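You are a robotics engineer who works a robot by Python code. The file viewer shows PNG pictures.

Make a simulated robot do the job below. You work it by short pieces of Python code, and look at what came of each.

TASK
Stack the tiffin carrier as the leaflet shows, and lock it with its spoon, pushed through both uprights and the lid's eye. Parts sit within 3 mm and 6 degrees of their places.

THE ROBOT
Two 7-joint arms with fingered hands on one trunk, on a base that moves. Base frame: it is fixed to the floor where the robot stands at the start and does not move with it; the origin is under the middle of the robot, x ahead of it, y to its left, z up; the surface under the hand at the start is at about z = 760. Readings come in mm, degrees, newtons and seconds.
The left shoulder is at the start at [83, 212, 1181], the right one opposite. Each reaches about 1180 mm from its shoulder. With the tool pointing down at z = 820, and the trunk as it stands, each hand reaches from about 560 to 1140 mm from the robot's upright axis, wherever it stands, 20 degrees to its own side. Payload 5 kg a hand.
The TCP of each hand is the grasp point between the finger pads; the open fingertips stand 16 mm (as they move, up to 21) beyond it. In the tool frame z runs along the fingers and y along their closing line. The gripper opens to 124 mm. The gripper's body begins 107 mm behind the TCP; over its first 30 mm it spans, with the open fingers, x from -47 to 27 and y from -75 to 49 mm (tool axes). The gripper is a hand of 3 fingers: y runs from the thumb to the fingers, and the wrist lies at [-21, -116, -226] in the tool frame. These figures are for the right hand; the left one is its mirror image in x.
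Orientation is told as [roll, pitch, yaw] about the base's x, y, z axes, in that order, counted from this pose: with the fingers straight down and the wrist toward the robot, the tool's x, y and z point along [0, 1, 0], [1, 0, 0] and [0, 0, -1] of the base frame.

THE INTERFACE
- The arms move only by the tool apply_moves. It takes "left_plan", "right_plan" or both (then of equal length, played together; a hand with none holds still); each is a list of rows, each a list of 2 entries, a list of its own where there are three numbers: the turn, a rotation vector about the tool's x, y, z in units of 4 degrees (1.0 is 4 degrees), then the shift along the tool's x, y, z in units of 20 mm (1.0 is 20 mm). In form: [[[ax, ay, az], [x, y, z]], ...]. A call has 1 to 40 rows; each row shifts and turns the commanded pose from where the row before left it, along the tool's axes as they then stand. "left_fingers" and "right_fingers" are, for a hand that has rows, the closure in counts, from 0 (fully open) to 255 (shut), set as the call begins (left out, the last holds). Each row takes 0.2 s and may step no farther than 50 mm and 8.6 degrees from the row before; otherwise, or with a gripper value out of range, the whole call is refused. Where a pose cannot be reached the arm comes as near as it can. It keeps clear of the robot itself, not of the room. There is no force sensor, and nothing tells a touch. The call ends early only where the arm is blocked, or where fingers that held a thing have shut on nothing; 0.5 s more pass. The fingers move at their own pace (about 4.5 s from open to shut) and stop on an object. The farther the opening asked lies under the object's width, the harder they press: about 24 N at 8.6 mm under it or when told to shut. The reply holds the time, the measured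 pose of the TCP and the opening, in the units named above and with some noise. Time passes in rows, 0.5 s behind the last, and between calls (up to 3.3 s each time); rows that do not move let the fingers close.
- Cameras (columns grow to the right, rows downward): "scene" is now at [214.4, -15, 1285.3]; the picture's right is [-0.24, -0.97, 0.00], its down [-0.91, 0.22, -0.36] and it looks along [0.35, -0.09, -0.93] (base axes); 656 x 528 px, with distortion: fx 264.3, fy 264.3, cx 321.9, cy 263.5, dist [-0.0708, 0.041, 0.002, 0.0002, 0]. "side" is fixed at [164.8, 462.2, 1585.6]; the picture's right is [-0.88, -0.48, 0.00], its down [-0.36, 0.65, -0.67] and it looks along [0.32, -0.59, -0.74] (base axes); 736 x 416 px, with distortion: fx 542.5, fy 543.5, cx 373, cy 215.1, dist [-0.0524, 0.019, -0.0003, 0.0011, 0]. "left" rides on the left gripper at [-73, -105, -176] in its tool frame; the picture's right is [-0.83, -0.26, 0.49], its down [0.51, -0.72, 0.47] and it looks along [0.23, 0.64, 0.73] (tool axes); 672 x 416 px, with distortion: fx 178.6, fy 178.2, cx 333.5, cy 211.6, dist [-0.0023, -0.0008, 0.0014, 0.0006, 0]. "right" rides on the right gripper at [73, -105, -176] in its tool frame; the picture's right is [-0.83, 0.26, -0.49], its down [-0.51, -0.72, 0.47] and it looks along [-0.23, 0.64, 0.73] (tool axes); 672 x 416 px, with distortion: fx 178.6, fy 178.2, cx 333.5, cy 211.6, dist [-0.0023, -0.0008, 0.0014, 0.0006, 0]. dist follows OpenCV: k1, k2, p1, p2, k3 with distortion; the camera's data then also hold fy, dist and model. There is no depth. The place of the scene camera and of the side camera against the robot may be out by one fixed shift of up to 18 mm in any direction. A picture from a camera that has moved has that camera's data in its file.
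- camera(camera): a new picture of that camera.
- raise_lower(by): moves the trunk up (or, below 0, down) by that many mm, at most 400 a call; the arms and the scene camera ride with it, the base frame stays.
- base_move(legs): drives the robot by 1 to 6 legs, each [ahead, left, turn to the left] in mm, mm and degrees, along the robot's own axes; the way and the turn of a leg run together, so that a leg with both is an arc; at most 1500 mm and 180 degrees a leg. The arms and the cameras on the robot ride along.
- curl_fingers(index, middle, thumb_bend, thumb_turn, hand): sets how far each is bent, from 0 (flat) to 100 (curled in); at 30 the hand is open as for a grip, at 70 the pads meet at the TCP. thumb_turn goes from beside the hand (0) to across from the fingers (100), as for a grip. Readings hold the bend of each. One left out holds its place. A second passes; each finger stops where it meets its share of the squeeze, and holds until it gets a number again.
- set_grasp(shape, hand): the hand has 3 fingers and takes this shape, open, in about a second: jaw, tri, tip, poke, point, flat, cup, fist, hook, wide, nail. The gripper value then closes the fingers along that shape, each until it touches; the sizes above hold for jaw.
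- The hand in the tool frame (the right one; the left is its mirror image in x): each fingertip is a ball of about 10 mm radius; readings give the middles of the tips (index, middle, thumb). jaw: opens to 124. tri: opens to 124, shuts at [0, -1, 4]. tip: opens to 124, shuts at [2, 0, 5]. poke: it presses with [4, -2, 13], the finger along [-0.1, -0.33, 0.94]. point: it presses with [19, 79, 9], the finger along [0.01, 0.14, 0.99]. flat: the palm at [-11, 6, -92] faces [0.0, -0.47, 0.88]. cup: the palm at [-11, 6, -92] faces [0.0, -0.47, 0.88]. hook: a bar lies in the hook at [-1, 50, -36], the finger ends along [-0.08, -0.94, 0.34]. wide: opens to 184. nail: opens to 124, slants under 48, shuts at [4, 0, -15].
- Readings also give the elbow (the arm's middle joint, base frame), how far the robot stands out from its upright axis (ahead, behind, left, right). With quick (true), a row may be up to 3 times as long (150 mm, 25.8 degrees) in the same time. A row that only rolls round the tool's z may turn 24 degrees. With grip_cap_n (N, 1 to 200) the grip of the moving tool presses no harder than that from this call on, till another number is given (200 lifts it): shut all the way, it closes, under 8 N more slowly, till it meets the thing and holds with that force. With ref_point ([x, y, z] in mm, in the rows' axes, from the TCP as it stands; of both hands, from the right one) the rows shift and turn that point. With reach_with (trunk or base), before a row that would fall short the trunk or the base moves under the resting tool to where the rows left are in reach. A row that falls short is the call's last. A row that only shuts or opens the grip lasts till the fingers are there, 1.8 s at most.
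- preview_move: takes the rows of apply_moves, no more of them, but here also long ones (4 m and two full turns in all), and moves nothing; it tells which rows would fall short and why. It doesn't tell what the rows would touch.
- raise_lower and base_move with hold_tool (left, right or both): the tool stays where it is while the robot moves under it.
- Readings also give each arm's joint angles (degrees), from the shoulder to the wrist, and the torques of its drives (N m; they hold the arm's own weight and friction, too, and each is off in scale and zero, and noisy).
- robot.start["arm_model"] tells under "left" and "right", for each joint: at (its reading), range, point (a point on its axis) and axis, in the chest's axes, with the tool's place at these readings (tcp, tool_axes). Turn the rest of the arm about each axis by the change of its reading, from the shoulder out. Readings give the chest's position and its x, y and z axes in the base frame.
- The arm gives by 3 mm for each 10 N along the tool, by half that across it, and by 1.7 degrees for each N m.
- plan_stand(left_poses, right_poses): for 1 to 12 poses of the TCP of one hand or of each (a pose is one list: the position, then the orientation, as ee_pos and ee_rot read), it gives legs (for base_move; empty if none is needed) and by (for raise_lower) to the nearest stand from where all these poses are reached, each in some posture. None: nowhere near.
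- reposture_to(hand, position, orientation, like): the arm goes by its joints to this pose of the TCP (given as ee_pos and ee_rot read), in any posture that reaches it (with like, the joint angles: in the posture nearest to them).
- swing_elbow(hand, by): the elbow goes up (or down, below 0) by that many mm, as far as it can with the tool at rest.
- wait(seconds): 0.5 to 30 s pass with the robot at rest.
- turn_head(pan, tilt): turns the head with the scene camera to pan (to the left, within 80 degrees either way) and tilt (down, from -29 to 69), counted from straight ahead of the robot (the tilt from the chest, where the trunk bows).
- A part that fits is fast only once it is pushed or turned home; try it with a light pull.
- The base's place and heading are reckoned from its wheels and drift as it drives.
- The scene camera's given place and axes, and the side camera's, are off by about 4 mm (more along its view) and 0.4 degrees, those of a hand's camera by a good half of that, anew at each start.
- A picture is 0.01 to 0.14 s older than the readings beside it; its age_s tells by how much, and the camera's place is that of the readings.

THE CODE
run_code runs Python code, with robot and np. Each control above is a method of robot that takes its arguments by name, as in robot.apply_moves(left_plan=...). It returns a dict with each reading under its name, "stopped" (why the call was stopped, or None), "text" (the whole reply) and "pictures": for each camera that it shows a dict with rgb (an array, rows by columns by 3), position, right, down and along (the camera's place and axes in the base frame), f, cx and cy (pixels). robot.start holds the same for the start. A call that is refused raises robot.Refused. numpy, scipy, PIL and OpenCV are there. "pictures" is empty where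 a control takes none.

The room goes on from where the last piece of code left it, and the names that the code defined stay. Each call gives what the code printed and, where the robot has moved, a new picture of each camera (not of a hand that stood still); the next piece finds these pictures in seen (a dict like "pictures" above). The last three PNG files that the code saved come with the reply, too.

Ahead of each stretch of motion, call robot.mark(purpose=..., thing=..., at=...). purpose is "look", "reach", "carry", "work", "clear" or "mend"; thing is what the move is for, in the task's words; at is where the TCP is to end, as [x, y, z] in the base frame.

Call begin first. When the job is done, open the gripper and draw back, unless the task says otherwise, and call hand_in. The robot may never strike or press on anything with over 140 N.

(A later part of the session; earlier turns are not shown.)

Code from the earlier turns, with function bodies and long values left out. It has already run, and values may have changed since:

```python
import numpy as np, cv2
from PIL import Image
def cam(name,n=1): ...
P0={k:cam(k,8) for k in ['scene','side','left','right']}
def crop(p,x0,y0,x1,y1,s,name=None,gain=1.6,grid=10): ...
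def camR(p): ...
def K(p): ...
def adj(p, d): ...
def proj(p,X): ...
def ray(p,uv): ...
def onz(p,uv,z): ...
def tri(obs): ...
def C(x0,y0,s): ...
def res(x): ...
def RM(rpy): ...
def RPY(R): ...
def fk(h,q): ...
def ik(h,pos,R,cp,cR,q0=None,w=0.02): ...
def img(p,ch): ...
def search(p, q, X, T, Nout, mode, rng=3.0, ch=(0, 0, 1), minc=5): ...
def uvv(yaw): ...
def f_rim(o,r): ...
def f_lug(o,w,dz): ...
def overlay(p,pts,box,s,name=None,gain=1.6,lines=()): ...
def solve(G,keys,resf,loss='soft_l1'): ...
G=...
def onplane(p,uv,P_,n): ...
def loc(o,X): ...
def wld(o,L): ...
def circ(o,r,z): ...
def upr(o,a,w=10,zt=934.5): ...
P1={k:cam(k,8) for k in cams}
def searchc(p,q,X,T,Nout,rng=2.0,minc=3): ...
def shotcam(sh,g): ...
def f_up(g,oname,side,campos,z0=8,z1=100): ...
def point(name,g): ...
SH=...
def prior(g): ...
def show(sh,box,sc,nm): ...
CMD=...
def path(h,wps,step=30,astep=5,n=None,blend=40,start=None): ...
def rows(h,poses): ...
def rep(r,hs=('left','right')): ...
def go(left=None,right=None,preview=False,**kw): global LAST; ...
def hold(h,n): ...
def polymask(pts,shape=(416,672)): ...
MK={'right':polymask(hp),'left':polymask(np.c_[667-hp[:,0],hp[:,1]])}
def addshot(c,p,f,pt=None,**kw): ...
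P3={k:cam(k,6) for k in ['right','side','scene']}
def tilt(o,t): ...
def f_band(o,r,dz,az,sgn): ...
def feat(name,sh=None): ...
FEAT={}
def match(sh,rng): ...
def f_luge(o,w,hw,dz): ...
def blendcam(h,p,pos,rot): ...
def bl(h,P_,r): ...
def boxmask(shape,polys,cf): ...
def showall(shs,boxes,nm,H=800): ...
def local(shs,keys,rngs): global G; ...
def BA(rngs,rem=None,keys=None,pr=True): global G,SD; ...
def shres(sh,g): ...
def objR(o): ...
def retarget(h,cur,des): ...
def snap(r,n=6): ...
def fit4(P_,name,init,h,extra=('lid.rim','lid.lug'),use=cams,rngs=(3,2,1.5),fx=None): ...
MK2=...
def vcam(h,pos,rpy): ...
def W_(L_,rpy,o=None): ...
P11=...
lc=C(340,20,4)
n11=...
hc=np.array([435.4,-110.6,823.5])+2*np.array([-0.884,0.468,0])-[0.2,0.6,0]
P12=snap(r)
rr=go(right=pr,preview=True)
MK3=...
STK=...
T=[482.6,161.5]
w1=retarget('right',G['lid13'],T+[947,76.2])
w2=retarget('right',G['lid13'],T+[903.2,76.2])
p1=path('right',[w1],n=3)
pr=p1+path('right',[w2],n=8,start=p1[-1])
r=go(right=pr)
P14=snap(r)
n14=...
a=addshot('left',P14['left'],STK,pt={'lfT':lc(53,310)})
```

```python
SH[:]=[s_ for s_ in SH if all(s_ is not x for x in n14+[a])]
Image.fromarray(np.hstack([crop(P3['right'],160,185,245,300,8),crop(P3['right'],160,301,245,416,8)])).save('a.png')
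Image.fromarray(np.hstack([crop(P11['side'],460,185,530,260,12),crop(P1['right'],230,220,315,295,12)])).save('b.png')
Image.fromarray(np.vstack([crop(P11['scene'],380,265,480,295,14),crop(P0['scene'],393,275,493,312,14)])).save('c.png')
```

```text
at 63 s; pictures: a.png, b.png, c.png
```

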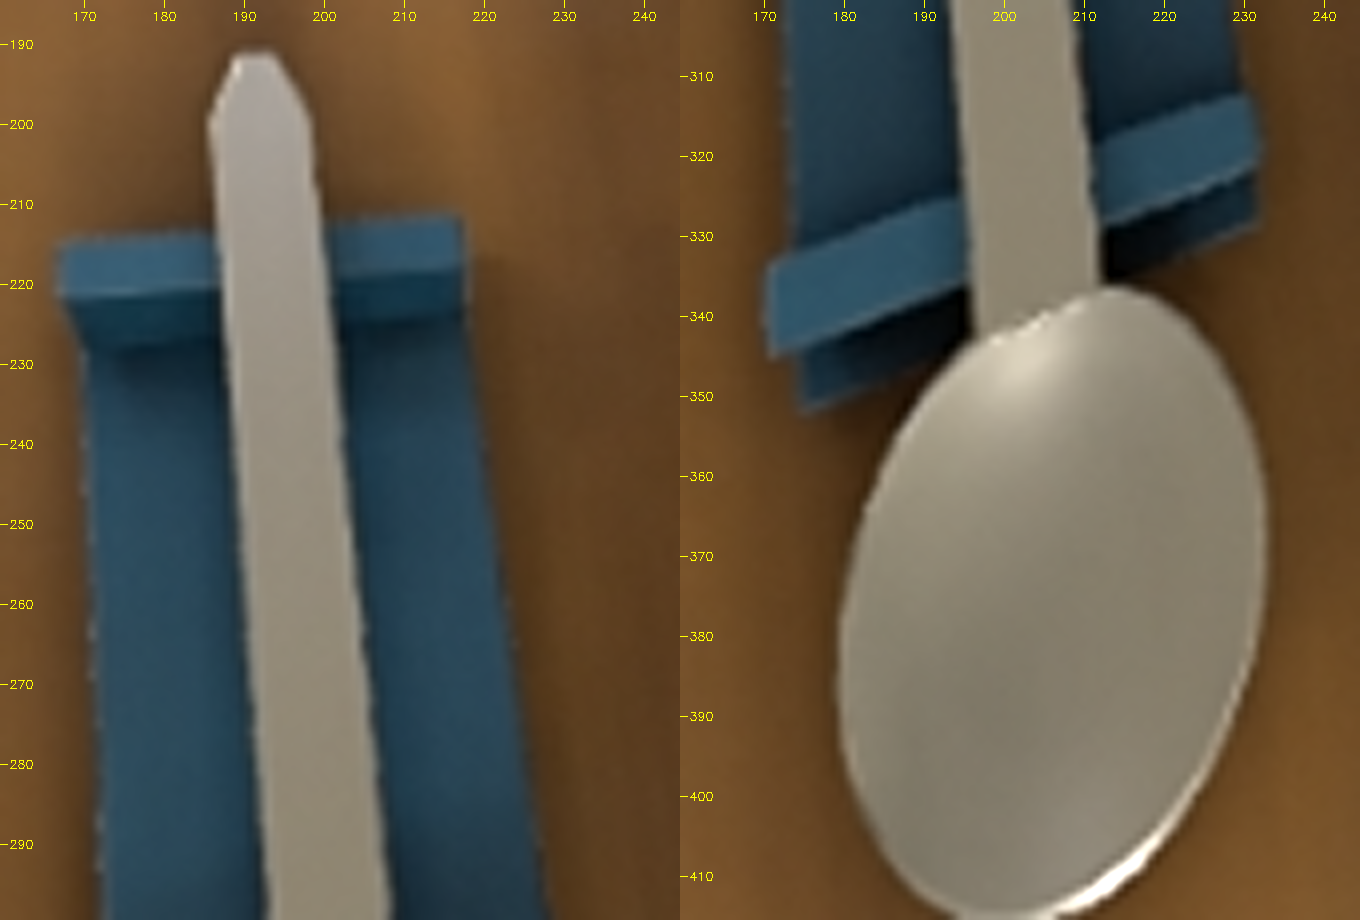

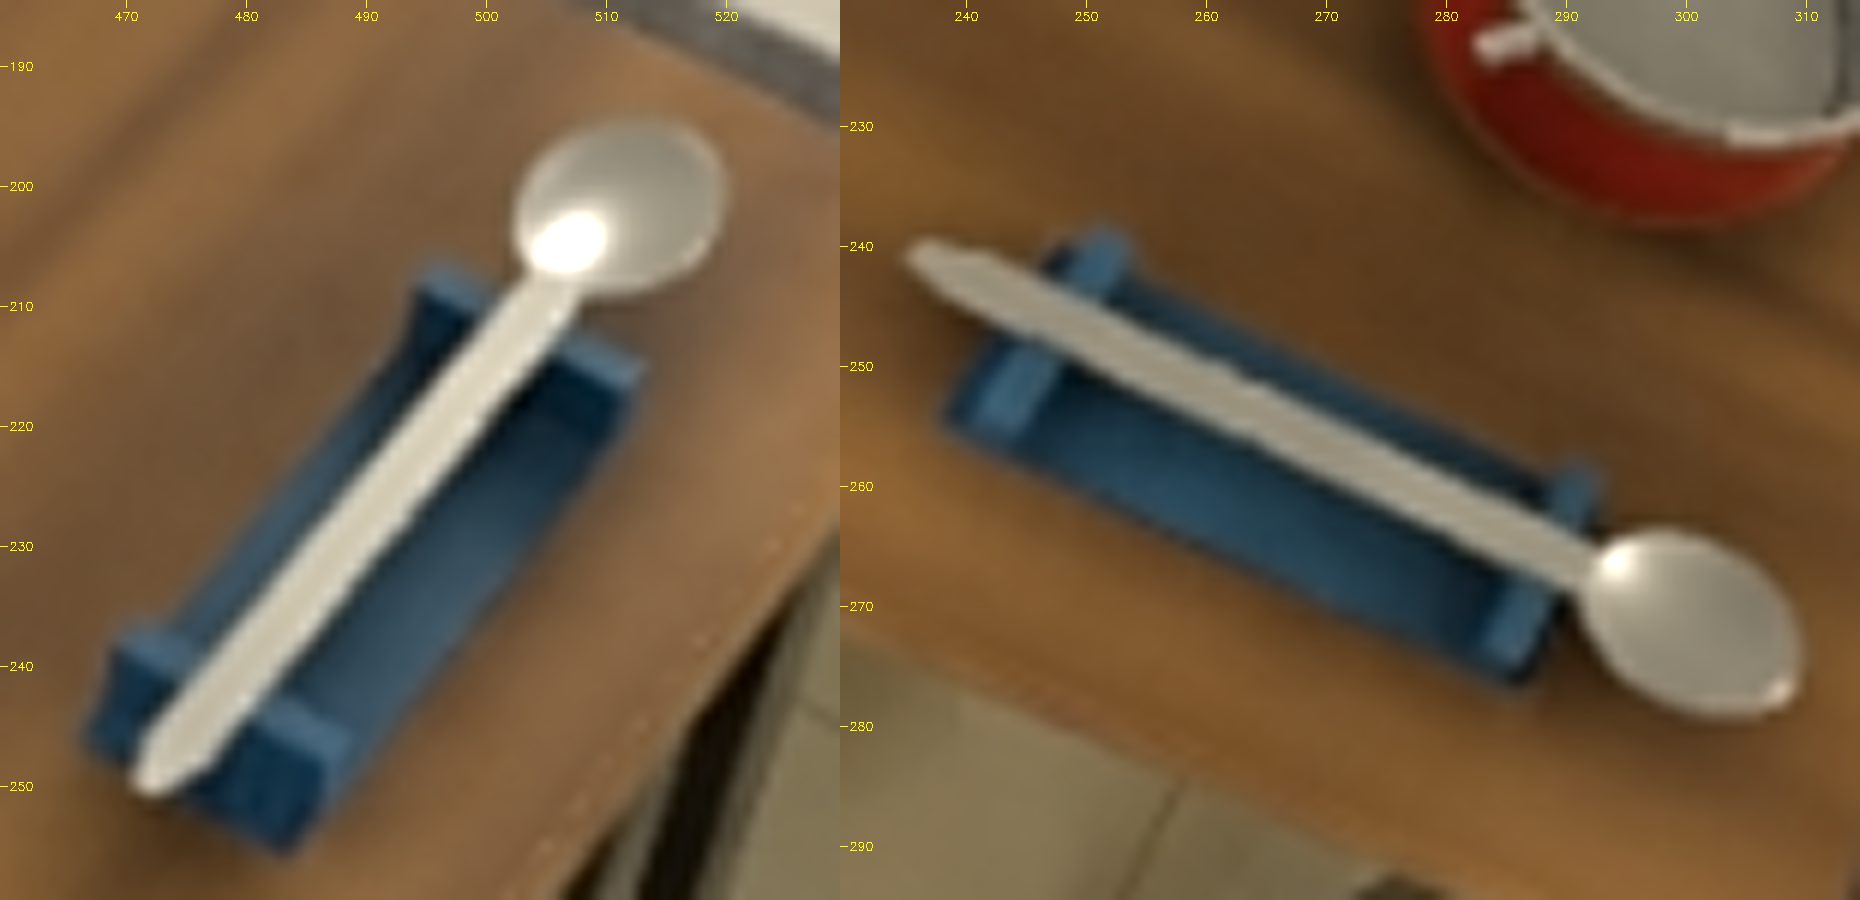

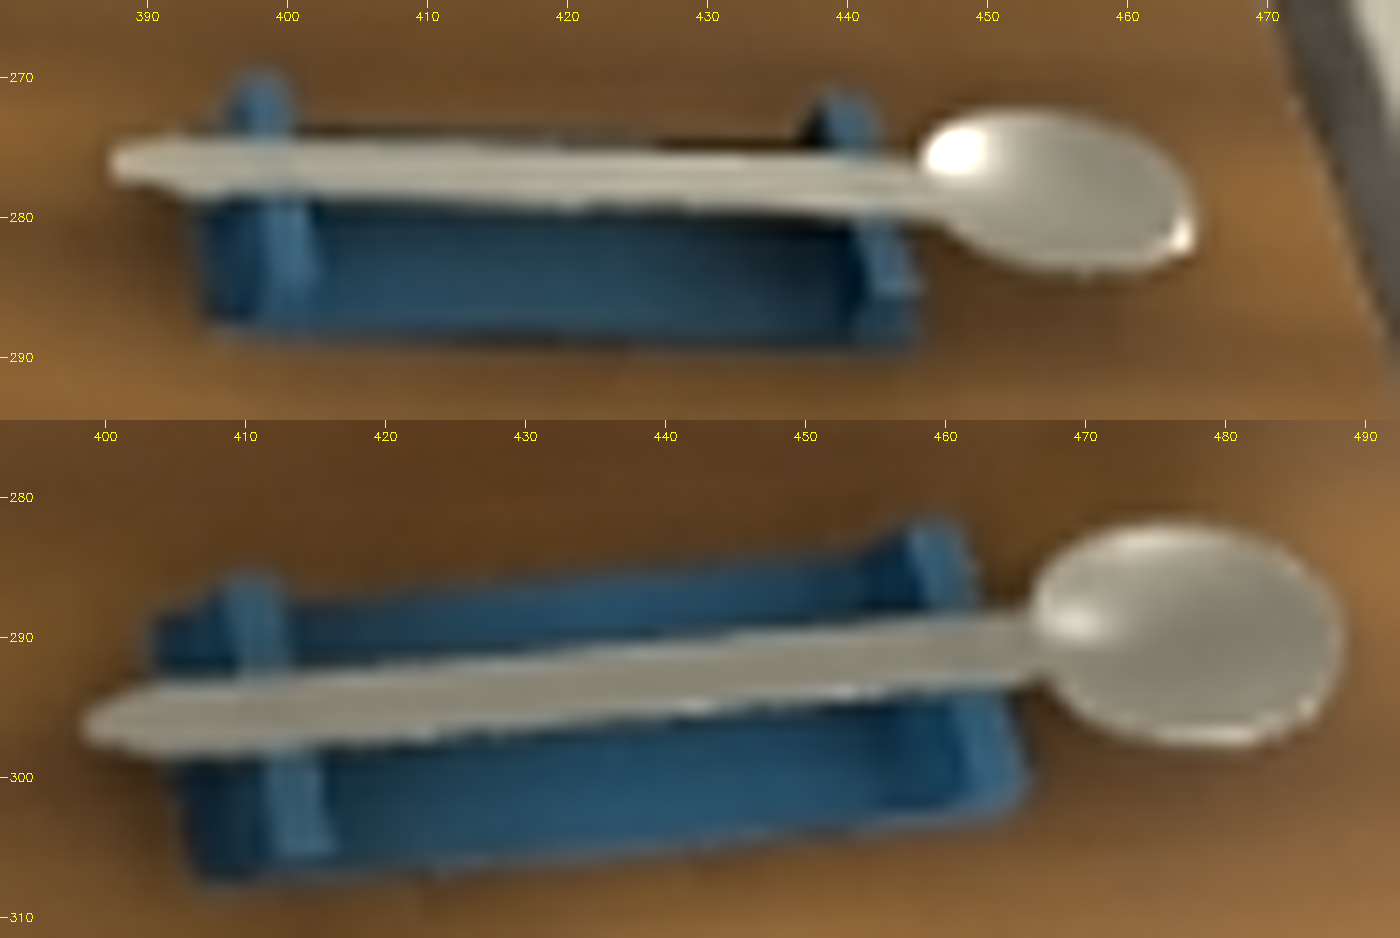

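```python
G['sp']=np.array([298.,-190.5,781,81.3]);G['sph']=np.array([5.,1.]);G['spb']=np.array([159.,21,15.5,2.])
def sp_world(o,X,T,N):
    R=objR(o);return X@R.T+o[:3],T@R.T,N@R.T
def f_hand(o,sh,d0=14,d1=134):
    c=objR(G[o]).T@(sh['p']['position']-G[o][:3]);ds=np.arange(int(d0),int(d1),4.)
    def f(g):
        hw,ht=g['sph'];X=[];N=[]
        for b in(-1,1):
            s_=-np.sign(c[2]) if c[1]*b>5 else np.sign(c[2])
            for d in ds: X.append([-d,b*hw,s_*ht]);N.append([0,b,s_*0.3])
        return sp_world(g[o],np.array(X),np.tile([1.,0,0],(len(X),1)),np.array(N,float))
    return f
def f_bowl(o,sh):
    A=np.radians(np.arange(30,331,10.))
    def f(g):
        L_,a,b,dz=g['spb']
        return sp_world(g[o],np.c_[-L_+a*np.cos(A),b*np.sin(A),dz+0*A],np.c_[-a*np.sin(A),b*np.cos(A),0*A]/a,np.c_[np.cos(A),np.sin(A),0*A])
    return f
def f_tip(o,sh):
    return lambda g:sp_world(g[o],np.array([[0,-.8,0],[0,0,0],[0,.8,0]]),np.tile([0,1.,0],(3,1)),np.tile([1.,0,0],(3,1)))
FEAT.update(h=f_hand,bowl=f_bowl,tip=f_tip)
ss=[SH[i] for i in(0,1,4,6,8,10)]
for sh in ss: sh['f']+=['sp.h','sp.bowl','sp.tip']
BA([4,2,1.5],ss,pr=['sp','sph','spb','c_right','frame3','green11'])
showall([SH[10],SH[8]],[(160,185,245,416),(160,185,245,416)],'a.png',H=1160)
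q=shotcam(SH[10],G);t1=C(160,185,8);t2=C(160,301,8)
print(loc(G['sp'],onz(q,[t1(235,54),t1(272,52),t1(209,122),t1(311,122)],G['sp'][2]+1)).round(1))
print('ribs',loc(G['sp'],onz(q,[t1(56,243),t1(58,297),t1(462,214),t1(465,268),t2(86,262),t2(88,357),t2(570,92),t2(582,163)],G['sp'][2]-1)).round(1))
print(tri([(q,t2(86,262)),(shotcam(SH[8],G),C(160,130,4)(84,805)),(shotcam(SH[6],G),C(230,220,12)(640,648))]))
print('base corner',tri([(q,t2(122,414)),(shotcam(SH[8],G),C(160,130,4)(95,858)),(shotcam(SH[4],G),C(380,265,14)(916,350))]))
# slot size from the left camera
q=shotcam(n11[0],G);u,v=uvv(G['frame3'][3])
crop(P11['left'],455,62,505,112,20,'b.png',gain=2,grid=5);
crop(P14['left'],395,105,445,150,20,'c.png',gain=2,grid=5);
```

```text
cost 823.7
cost 774.8
cost 763.3
c_right [-0.69 -0.29 -2.61  0.02 -0.03 -0.18] [0.65 0.68 0.8  0.06 0.05 0.06]
frame3 [482.73 160.84 815.24  76.36] [0.69 0.6  1.14 0.5 ]
green11 [482.69 161.89 901.59  75.98   0.02  -0.1 ] [0.49 0.52 0.98 0.21 0.13 0.12]
sp [ 296.21 -191.88  781.74   81.42] [0.54 0.58 1.01 0.07]
sph [5.02 0.78] [0.03 0.19]
spb [160.47  23.57  16.13   0.07] [0.28 0.11 0.06 0.29]
[[ -0.4   2.  782.7]
 [ -0.2  -1.7 782.7]
 [-10.5   5.1 782.7]
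 [-11.1  -5.1 782.7]]
ribs [[ -24.9   19.9  780.7]
 [ -32.    19.9  780.7]
 [ -25.1  -20.2  780.7]
 [ -33.1  -19.7  780.7]
 [-124.9   19.9  780.7]
 [-132.7   20.   780.7]
 [-125.5  -19.7  780.7]
 [-132.7  -19.9  780.7]]
(array([ 257.68088252, -312.12915202,  777.5309677 ]), [array([ 0.3, -0.3]), array([-0.1, -0. ]), array([0.1, 0.1])])
base corner (array([ 255.58162506, -325.88847277,  762.25533948]), [array([-0. , -0.6]), array([-0.1,  0.6]), array([-0.1, -0. ])])
at 63 s; pictures: a.png, b.png, c.png
```

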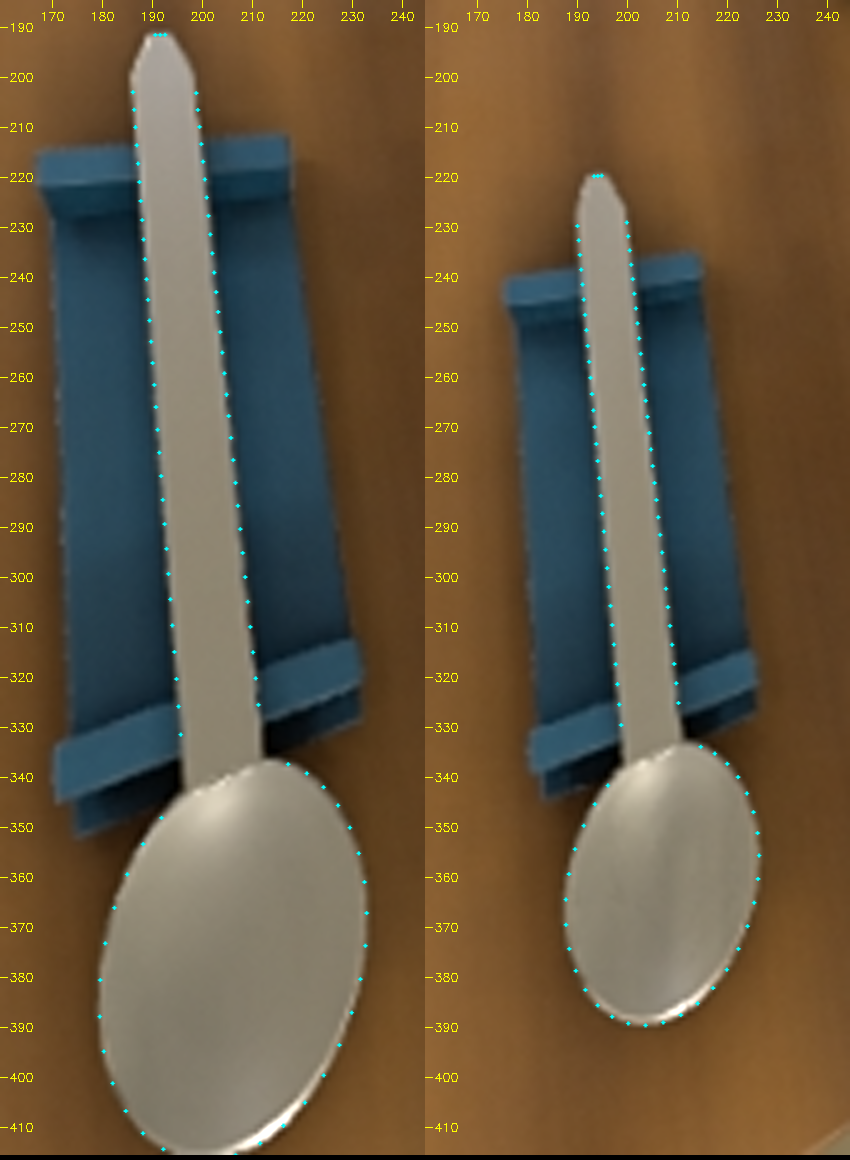

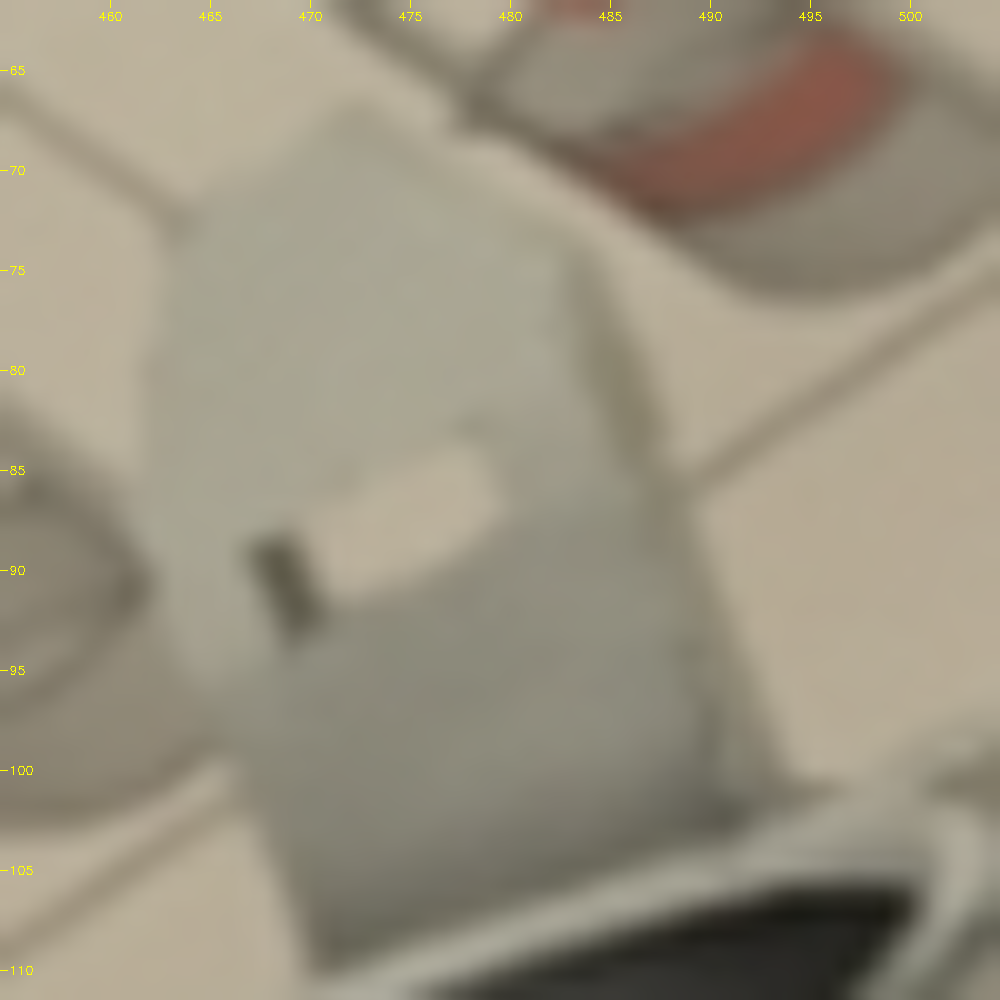

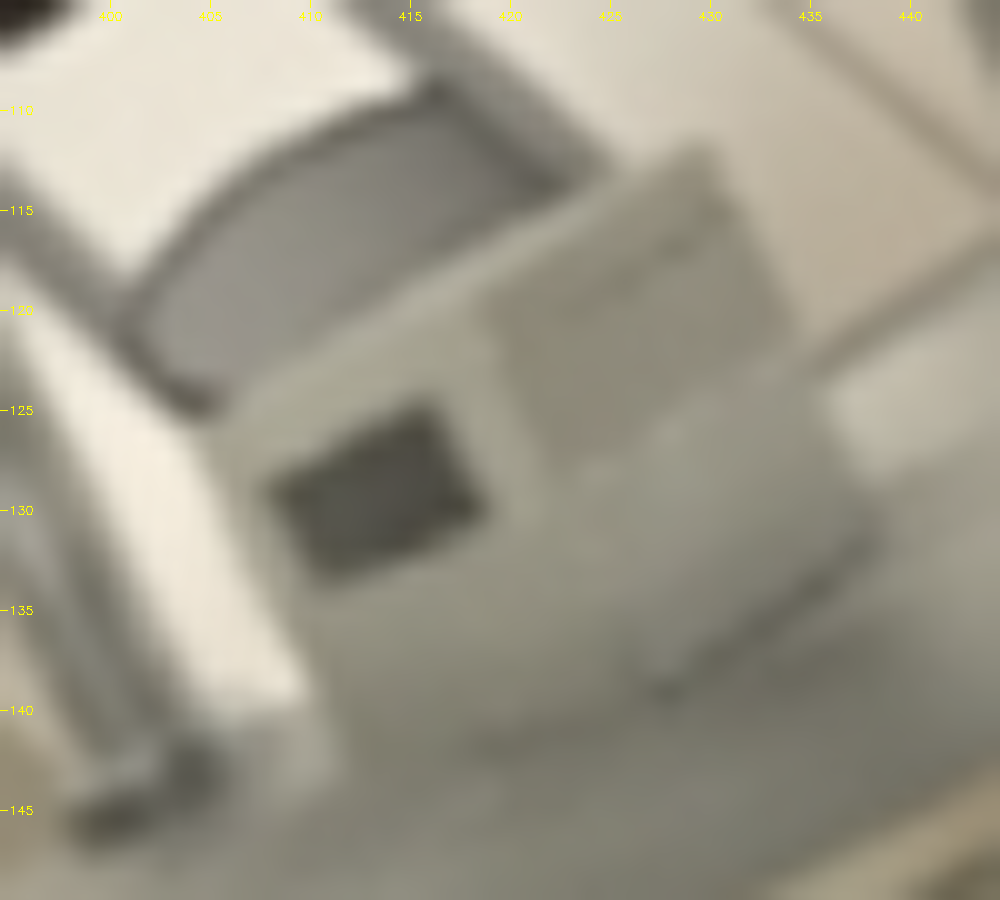

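```python
F3=G['frame3'];q=shotcam(n11[0],G);u,v=uvv(F3[3]);c1=C(455,62,20);c2=C(395,105,20)
print('slot inner face',loc(F3,onplane(q,[c1(245,545),c1(293,645),c1(512,520),c1(470,420)],F3[:3]-57.6*u,u)).round(1))
print('eye',loc(F3,onplane(q,[c2(262,485),c2(318,595),c2(493,520),c2(432,397)],F3[:3]+7*u,u)).round(1))
# rectify the leaflet's top view
A_,B_,T_=G['lfL'],G['lfR'],G['lfT'];ex=(B_-A_)/np.linalg.norm(B_-A_);ey=T_-A_;ey-=ex*(ey@ex);ey/=np.linalg.norm(ey)
def rect(sh):
    q=shotcam(sh,G);xs,ys=np.meshgrid(np.arange(270,430,0.2),np.arange(150,10,-0.2))
    uv=proj(q,A_+xs.reshape(-1,1)*ex+ys.reshape(-1,1)*ey).astype(np.float32)
    return np.clip(cv2.remap(sh['p']['f32'].astype(np.float32),uv[:,0].reshape(xs.shape),uv[:,1].reshape(xs.shape),cv2.INTER_CUBIC)*2,0,255).astype(np.uint8)
Image.fromarray(np.hstack([rect(SH[0]),rect(SH[7])])).save('a.png')
```

```text
slot inner face [[-57.6  -6.1 921.4]
 [-57.6  -5.7 916.4]
 [-57.6   5.8 916.9]
 [-57.6   5.7 921.4]]
eye [[  7.   -6.1 921.1]
 [  7.   -6.  915.4]
 [  7.    8.8 915.5]
 [  7.    8.7 921.4]]
at 63 s; pictures: a.png
```

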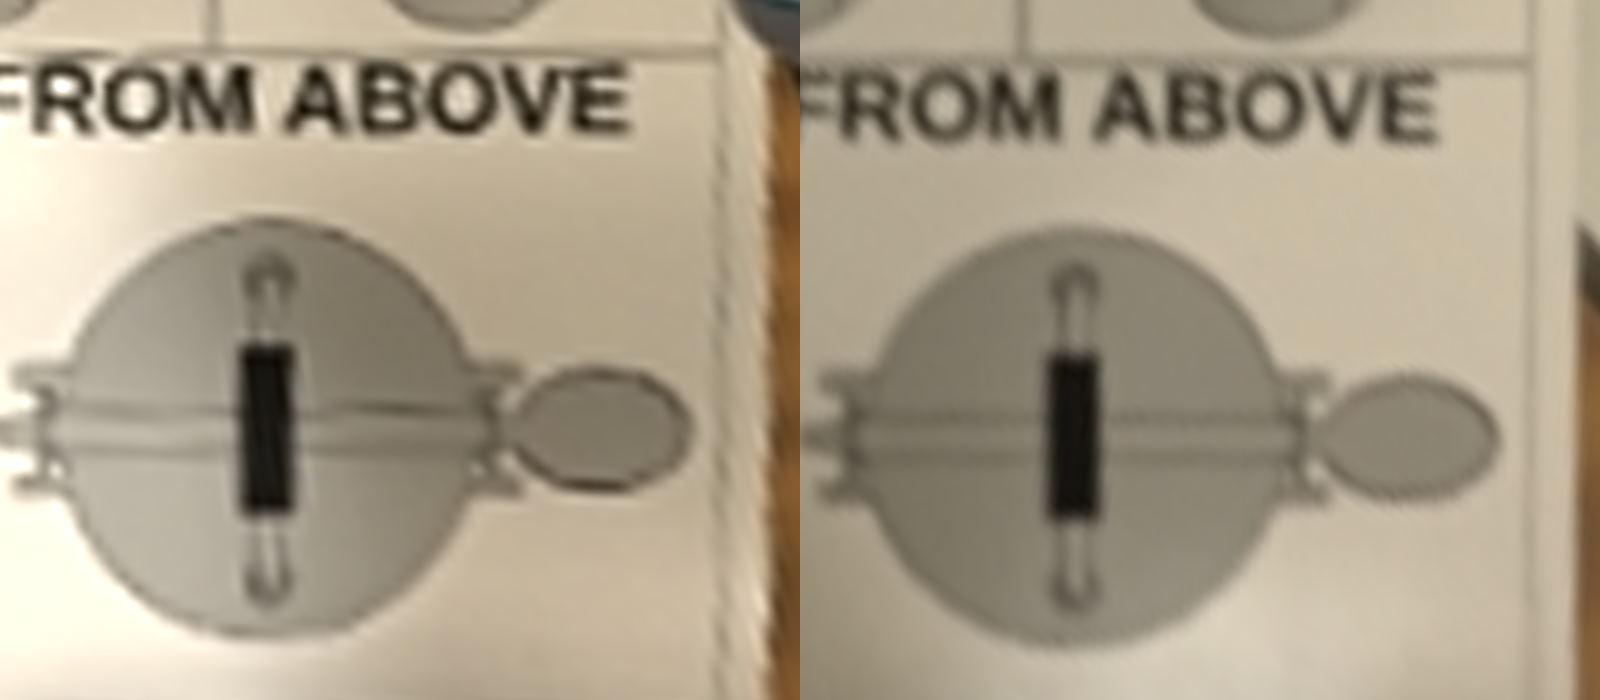

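```python
robot.mark(purpose="clear",thing="lid",at=[480,163,1005])
r=go(right=hold('right',1),right_fingers=158)
c=CMD['right'][0]
pr=path('right',[[c[0],c[1],1022,0,0,79],[400,-80,1005,0,0,40],[273,-348.7,880,0,0,-8.6],[273,-348.7,818,0,0,-8.6]],step=38,blend=35)
rr=go(right=pr,preview=True);print(len(pr))
if 'every row is in reach' in rr['text']:
    robot.mark(purpose="reach",thing="spoon",at=[273,-349,785])
    r=go(right=pr);R15=r
    P15=snap(r)
    MK['right']=MK2
    a=addshot('right',P15['right'],['sp.h','sp.bowl','sp.tip']);local([a],[],[3,1.5])
    show(a,(170,150,380,330),5,'a.png')
    Image.fromarray(np.hstack([crop(P15['left'],340,40,560,300,4),np.pad(crop(P15['side'],220,265,330,395,8),((0,0),(0,0),(0,0)))])).save('b.png')
```

```text
t 64.9 stopped None chest [-185.2, 31.6, 1191.0]
right [483.0, 163.1, 956.8] [0.8, 0.0, 79.5] err [2.5 0.1 0. ] [-0.17  0.12  0.16] w 45.9 elbow [249.6, -323.9, 1122.8] 
   q [113.5, 12.6, -79.2, 85.6, 93.9, -63.4, -18.8] tq [45.91, 0.04, 21.85, 2.56, 0.55, 1.12, -0.11] 
   tips [[8.3, 33.0, 5.4], [-15.3, 33.5, 5.0], [-0.5, -33.9, 4.4]] [55.0, 55.0, 57.0, 100.0]
every row is in reach
right fingertips at the last pose, as now bent (base frame): [[308.0, -345.0, 813.0], [304.0, -368.0, 813.0], [239.0, -343.0, 814.0]]
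28
t 70.9 stopped None chest [-185.3, 31.4, 1191.4]
right [272.3, -349.6, 818.2] [0.2, -0.1, -8.6] err [-0.7 -0.9  0.2] [ 0.18 -0.13  0.  ] w 45.7 elbow [-154.5, -656.4, 1134.9] 
   q [99.6, 78.1, -87.9, 134.8, 38.4, -62.4, 69.2] tq [21.09, 11.05, 17.39, 4.03, -0.96, 0.65, -0.02] 
   tips [[8.3, 33.0, 5.4], [-15.3, 33.5, 5.0], [0.3, -35.0, 3.7]] [55.0, 55.0, 57.0, 100.0]
cost 10.2 88
s51 [ 0.49  0.83 -0.07 -0.02  0.03 -0.02] [0.52 0.49 0.52 0.11 0.11 0.07]
at 72 s; pictures: scene, right, side, a.png, b.png
```

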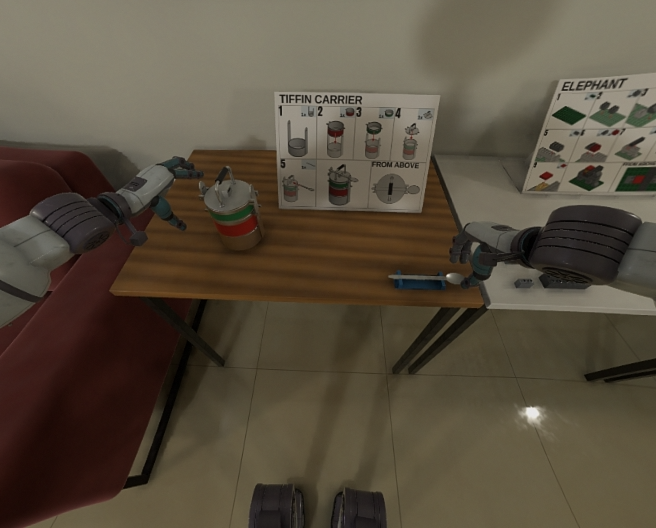

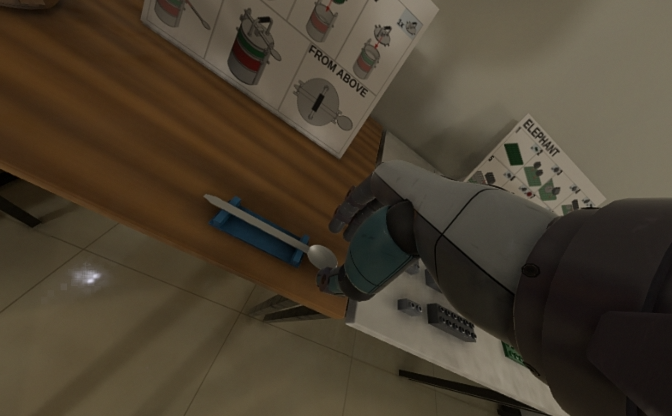

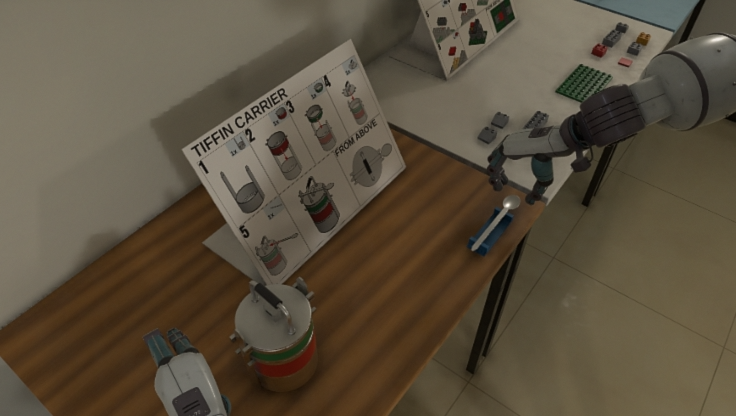

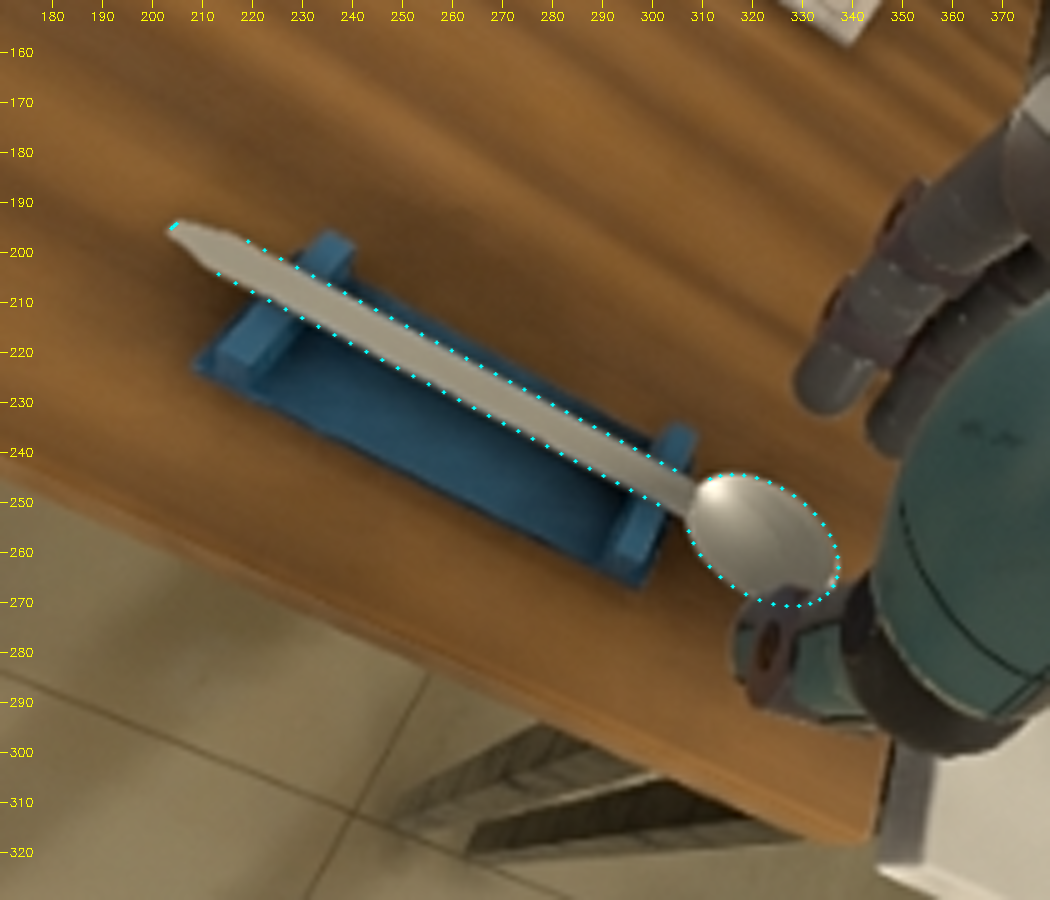

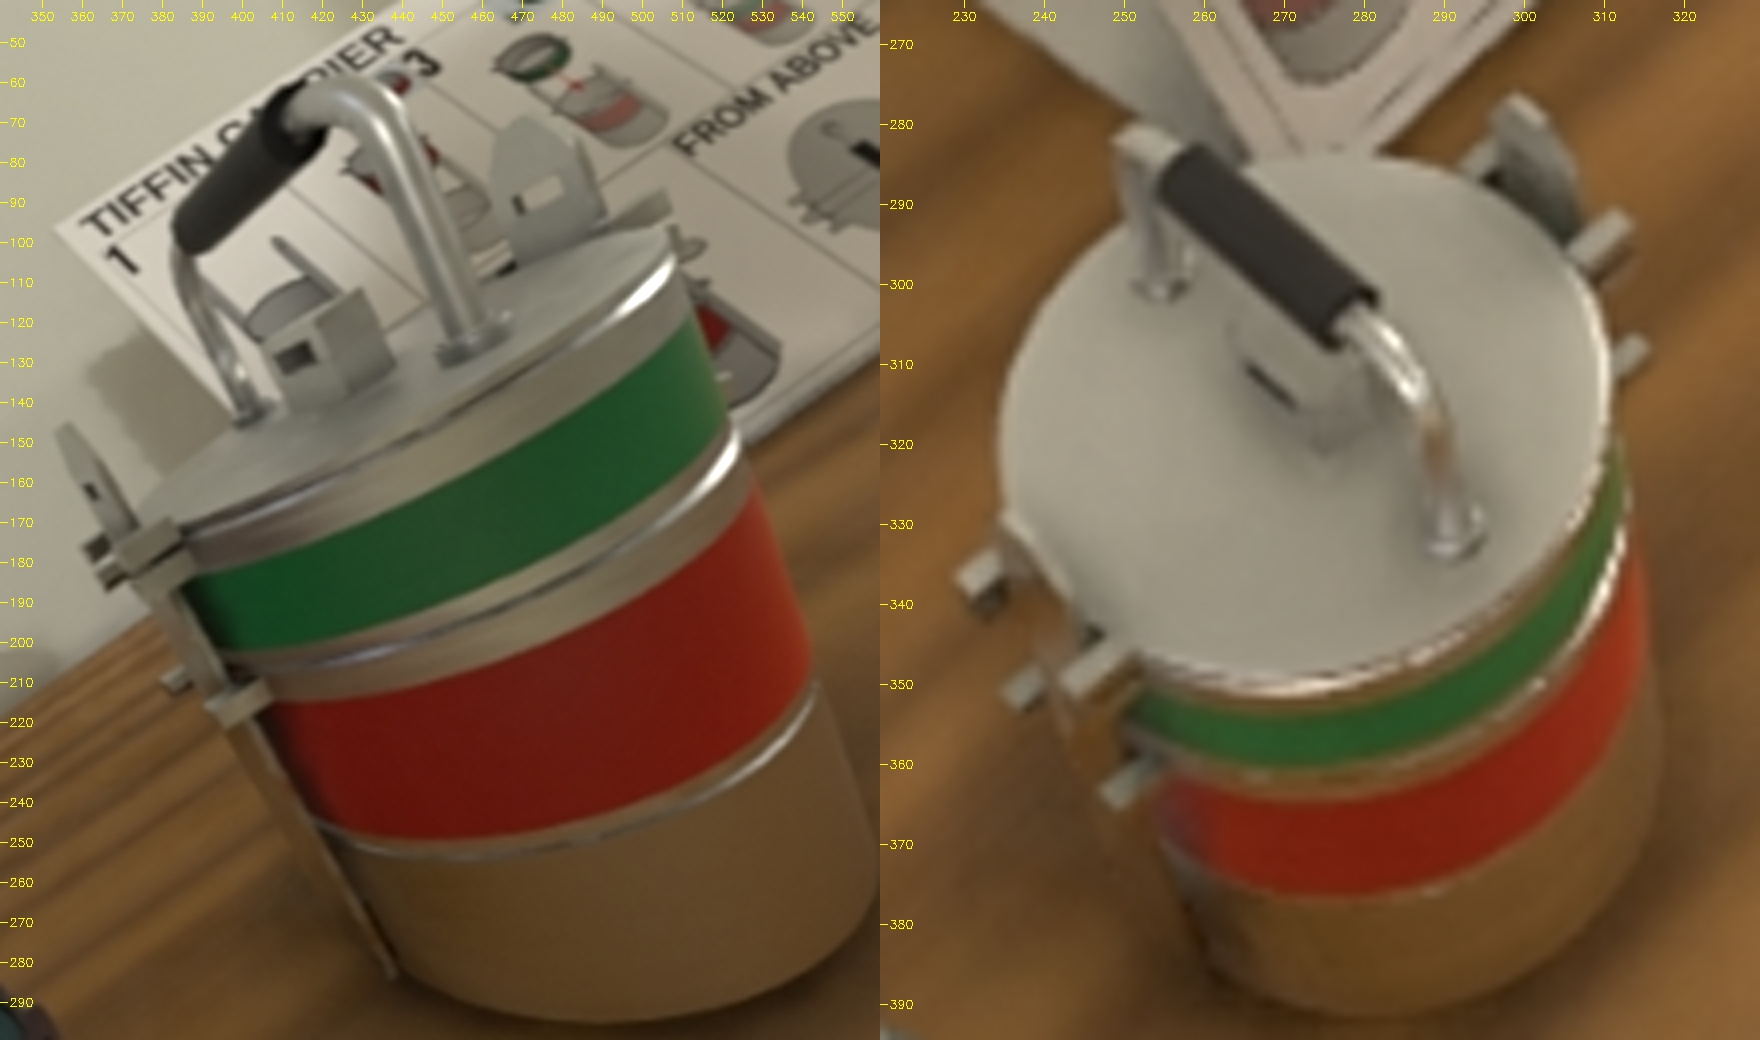

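```python
r=go(right=path('right',[[274.0,-347.6,785.2,0,0,-8.6]],n=5))
P16=snap(r)
r=go(right=hold('right',1),right_fingers=255,grip_cap_n=8)
P17=snap(r);R17=r
Image.fromarray(np.vstack([crop(P16['right'],170,150,380,300,4,gain=2.2),crop(P17['right'],170,150,380,300,4,gain=2.2)])).save('a.png')
Image.fromarray(np.hstack([crop(P16['side'],460,165,560,265,8),crop(P17['side'],460,165,560,265,8)])).save('b.png')
Image.fromarray(np.vstack([crop(P16['scene'],380,245,500,300,9),crop(P17['scene'],380,245,500,300,9)])).save('c.png')
```

```text
t 75.2 stopped None chest [-185.2, 31.6, 1191.4]
right [273.8, -346.0, 783.9] [0.2, -0.1, -8.6] err [-0.2  1.6 -1.3] [ 0.18 -0.13  0.  ] w 45.7 elbow [-146.4, -655.7, 1120.8] 
   q [96.2, 76.7, -88.8, 133.2, 33.9, -60.7, 71.3] tq [21.41, 12.74, 17.26, 4.95, -0.96, 0.42, -0.05] 
   tips [[8.3, 33.0, 5.4], [-15.3, 33.5, 5.0], [0.3, -35.0, 3.7]] [55.0, 55.0, 57.0, 100.0]
t 77.8 stopped None chest [-185.2, 31.6, 1191.4]
right [273.7, -346.1, 783.9] [0.2, -0.1, -8.6] err [-0.3  1.5 -1.3] [ 0.18 -0.13  0.  ] w 26.1 elbow [-146.4, -655.7, 1120.8] 
   q [96.2, 76.8, -88.8, 133.2, 33.8, -60.7, 71.4] tq [21.53, 12.58, 17.21, 4.5, -0.9, 0.55, -0.12] 
   tips [[8.7, 23.3, 4.7], [-15.6, 21.6, 4.9], [0.4, -23.6, 2.6]] [61.0, 62.0, 62.0, 100.0]
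at 79 s; pictures: scene, right, side, a.png, b.png, c.png
```

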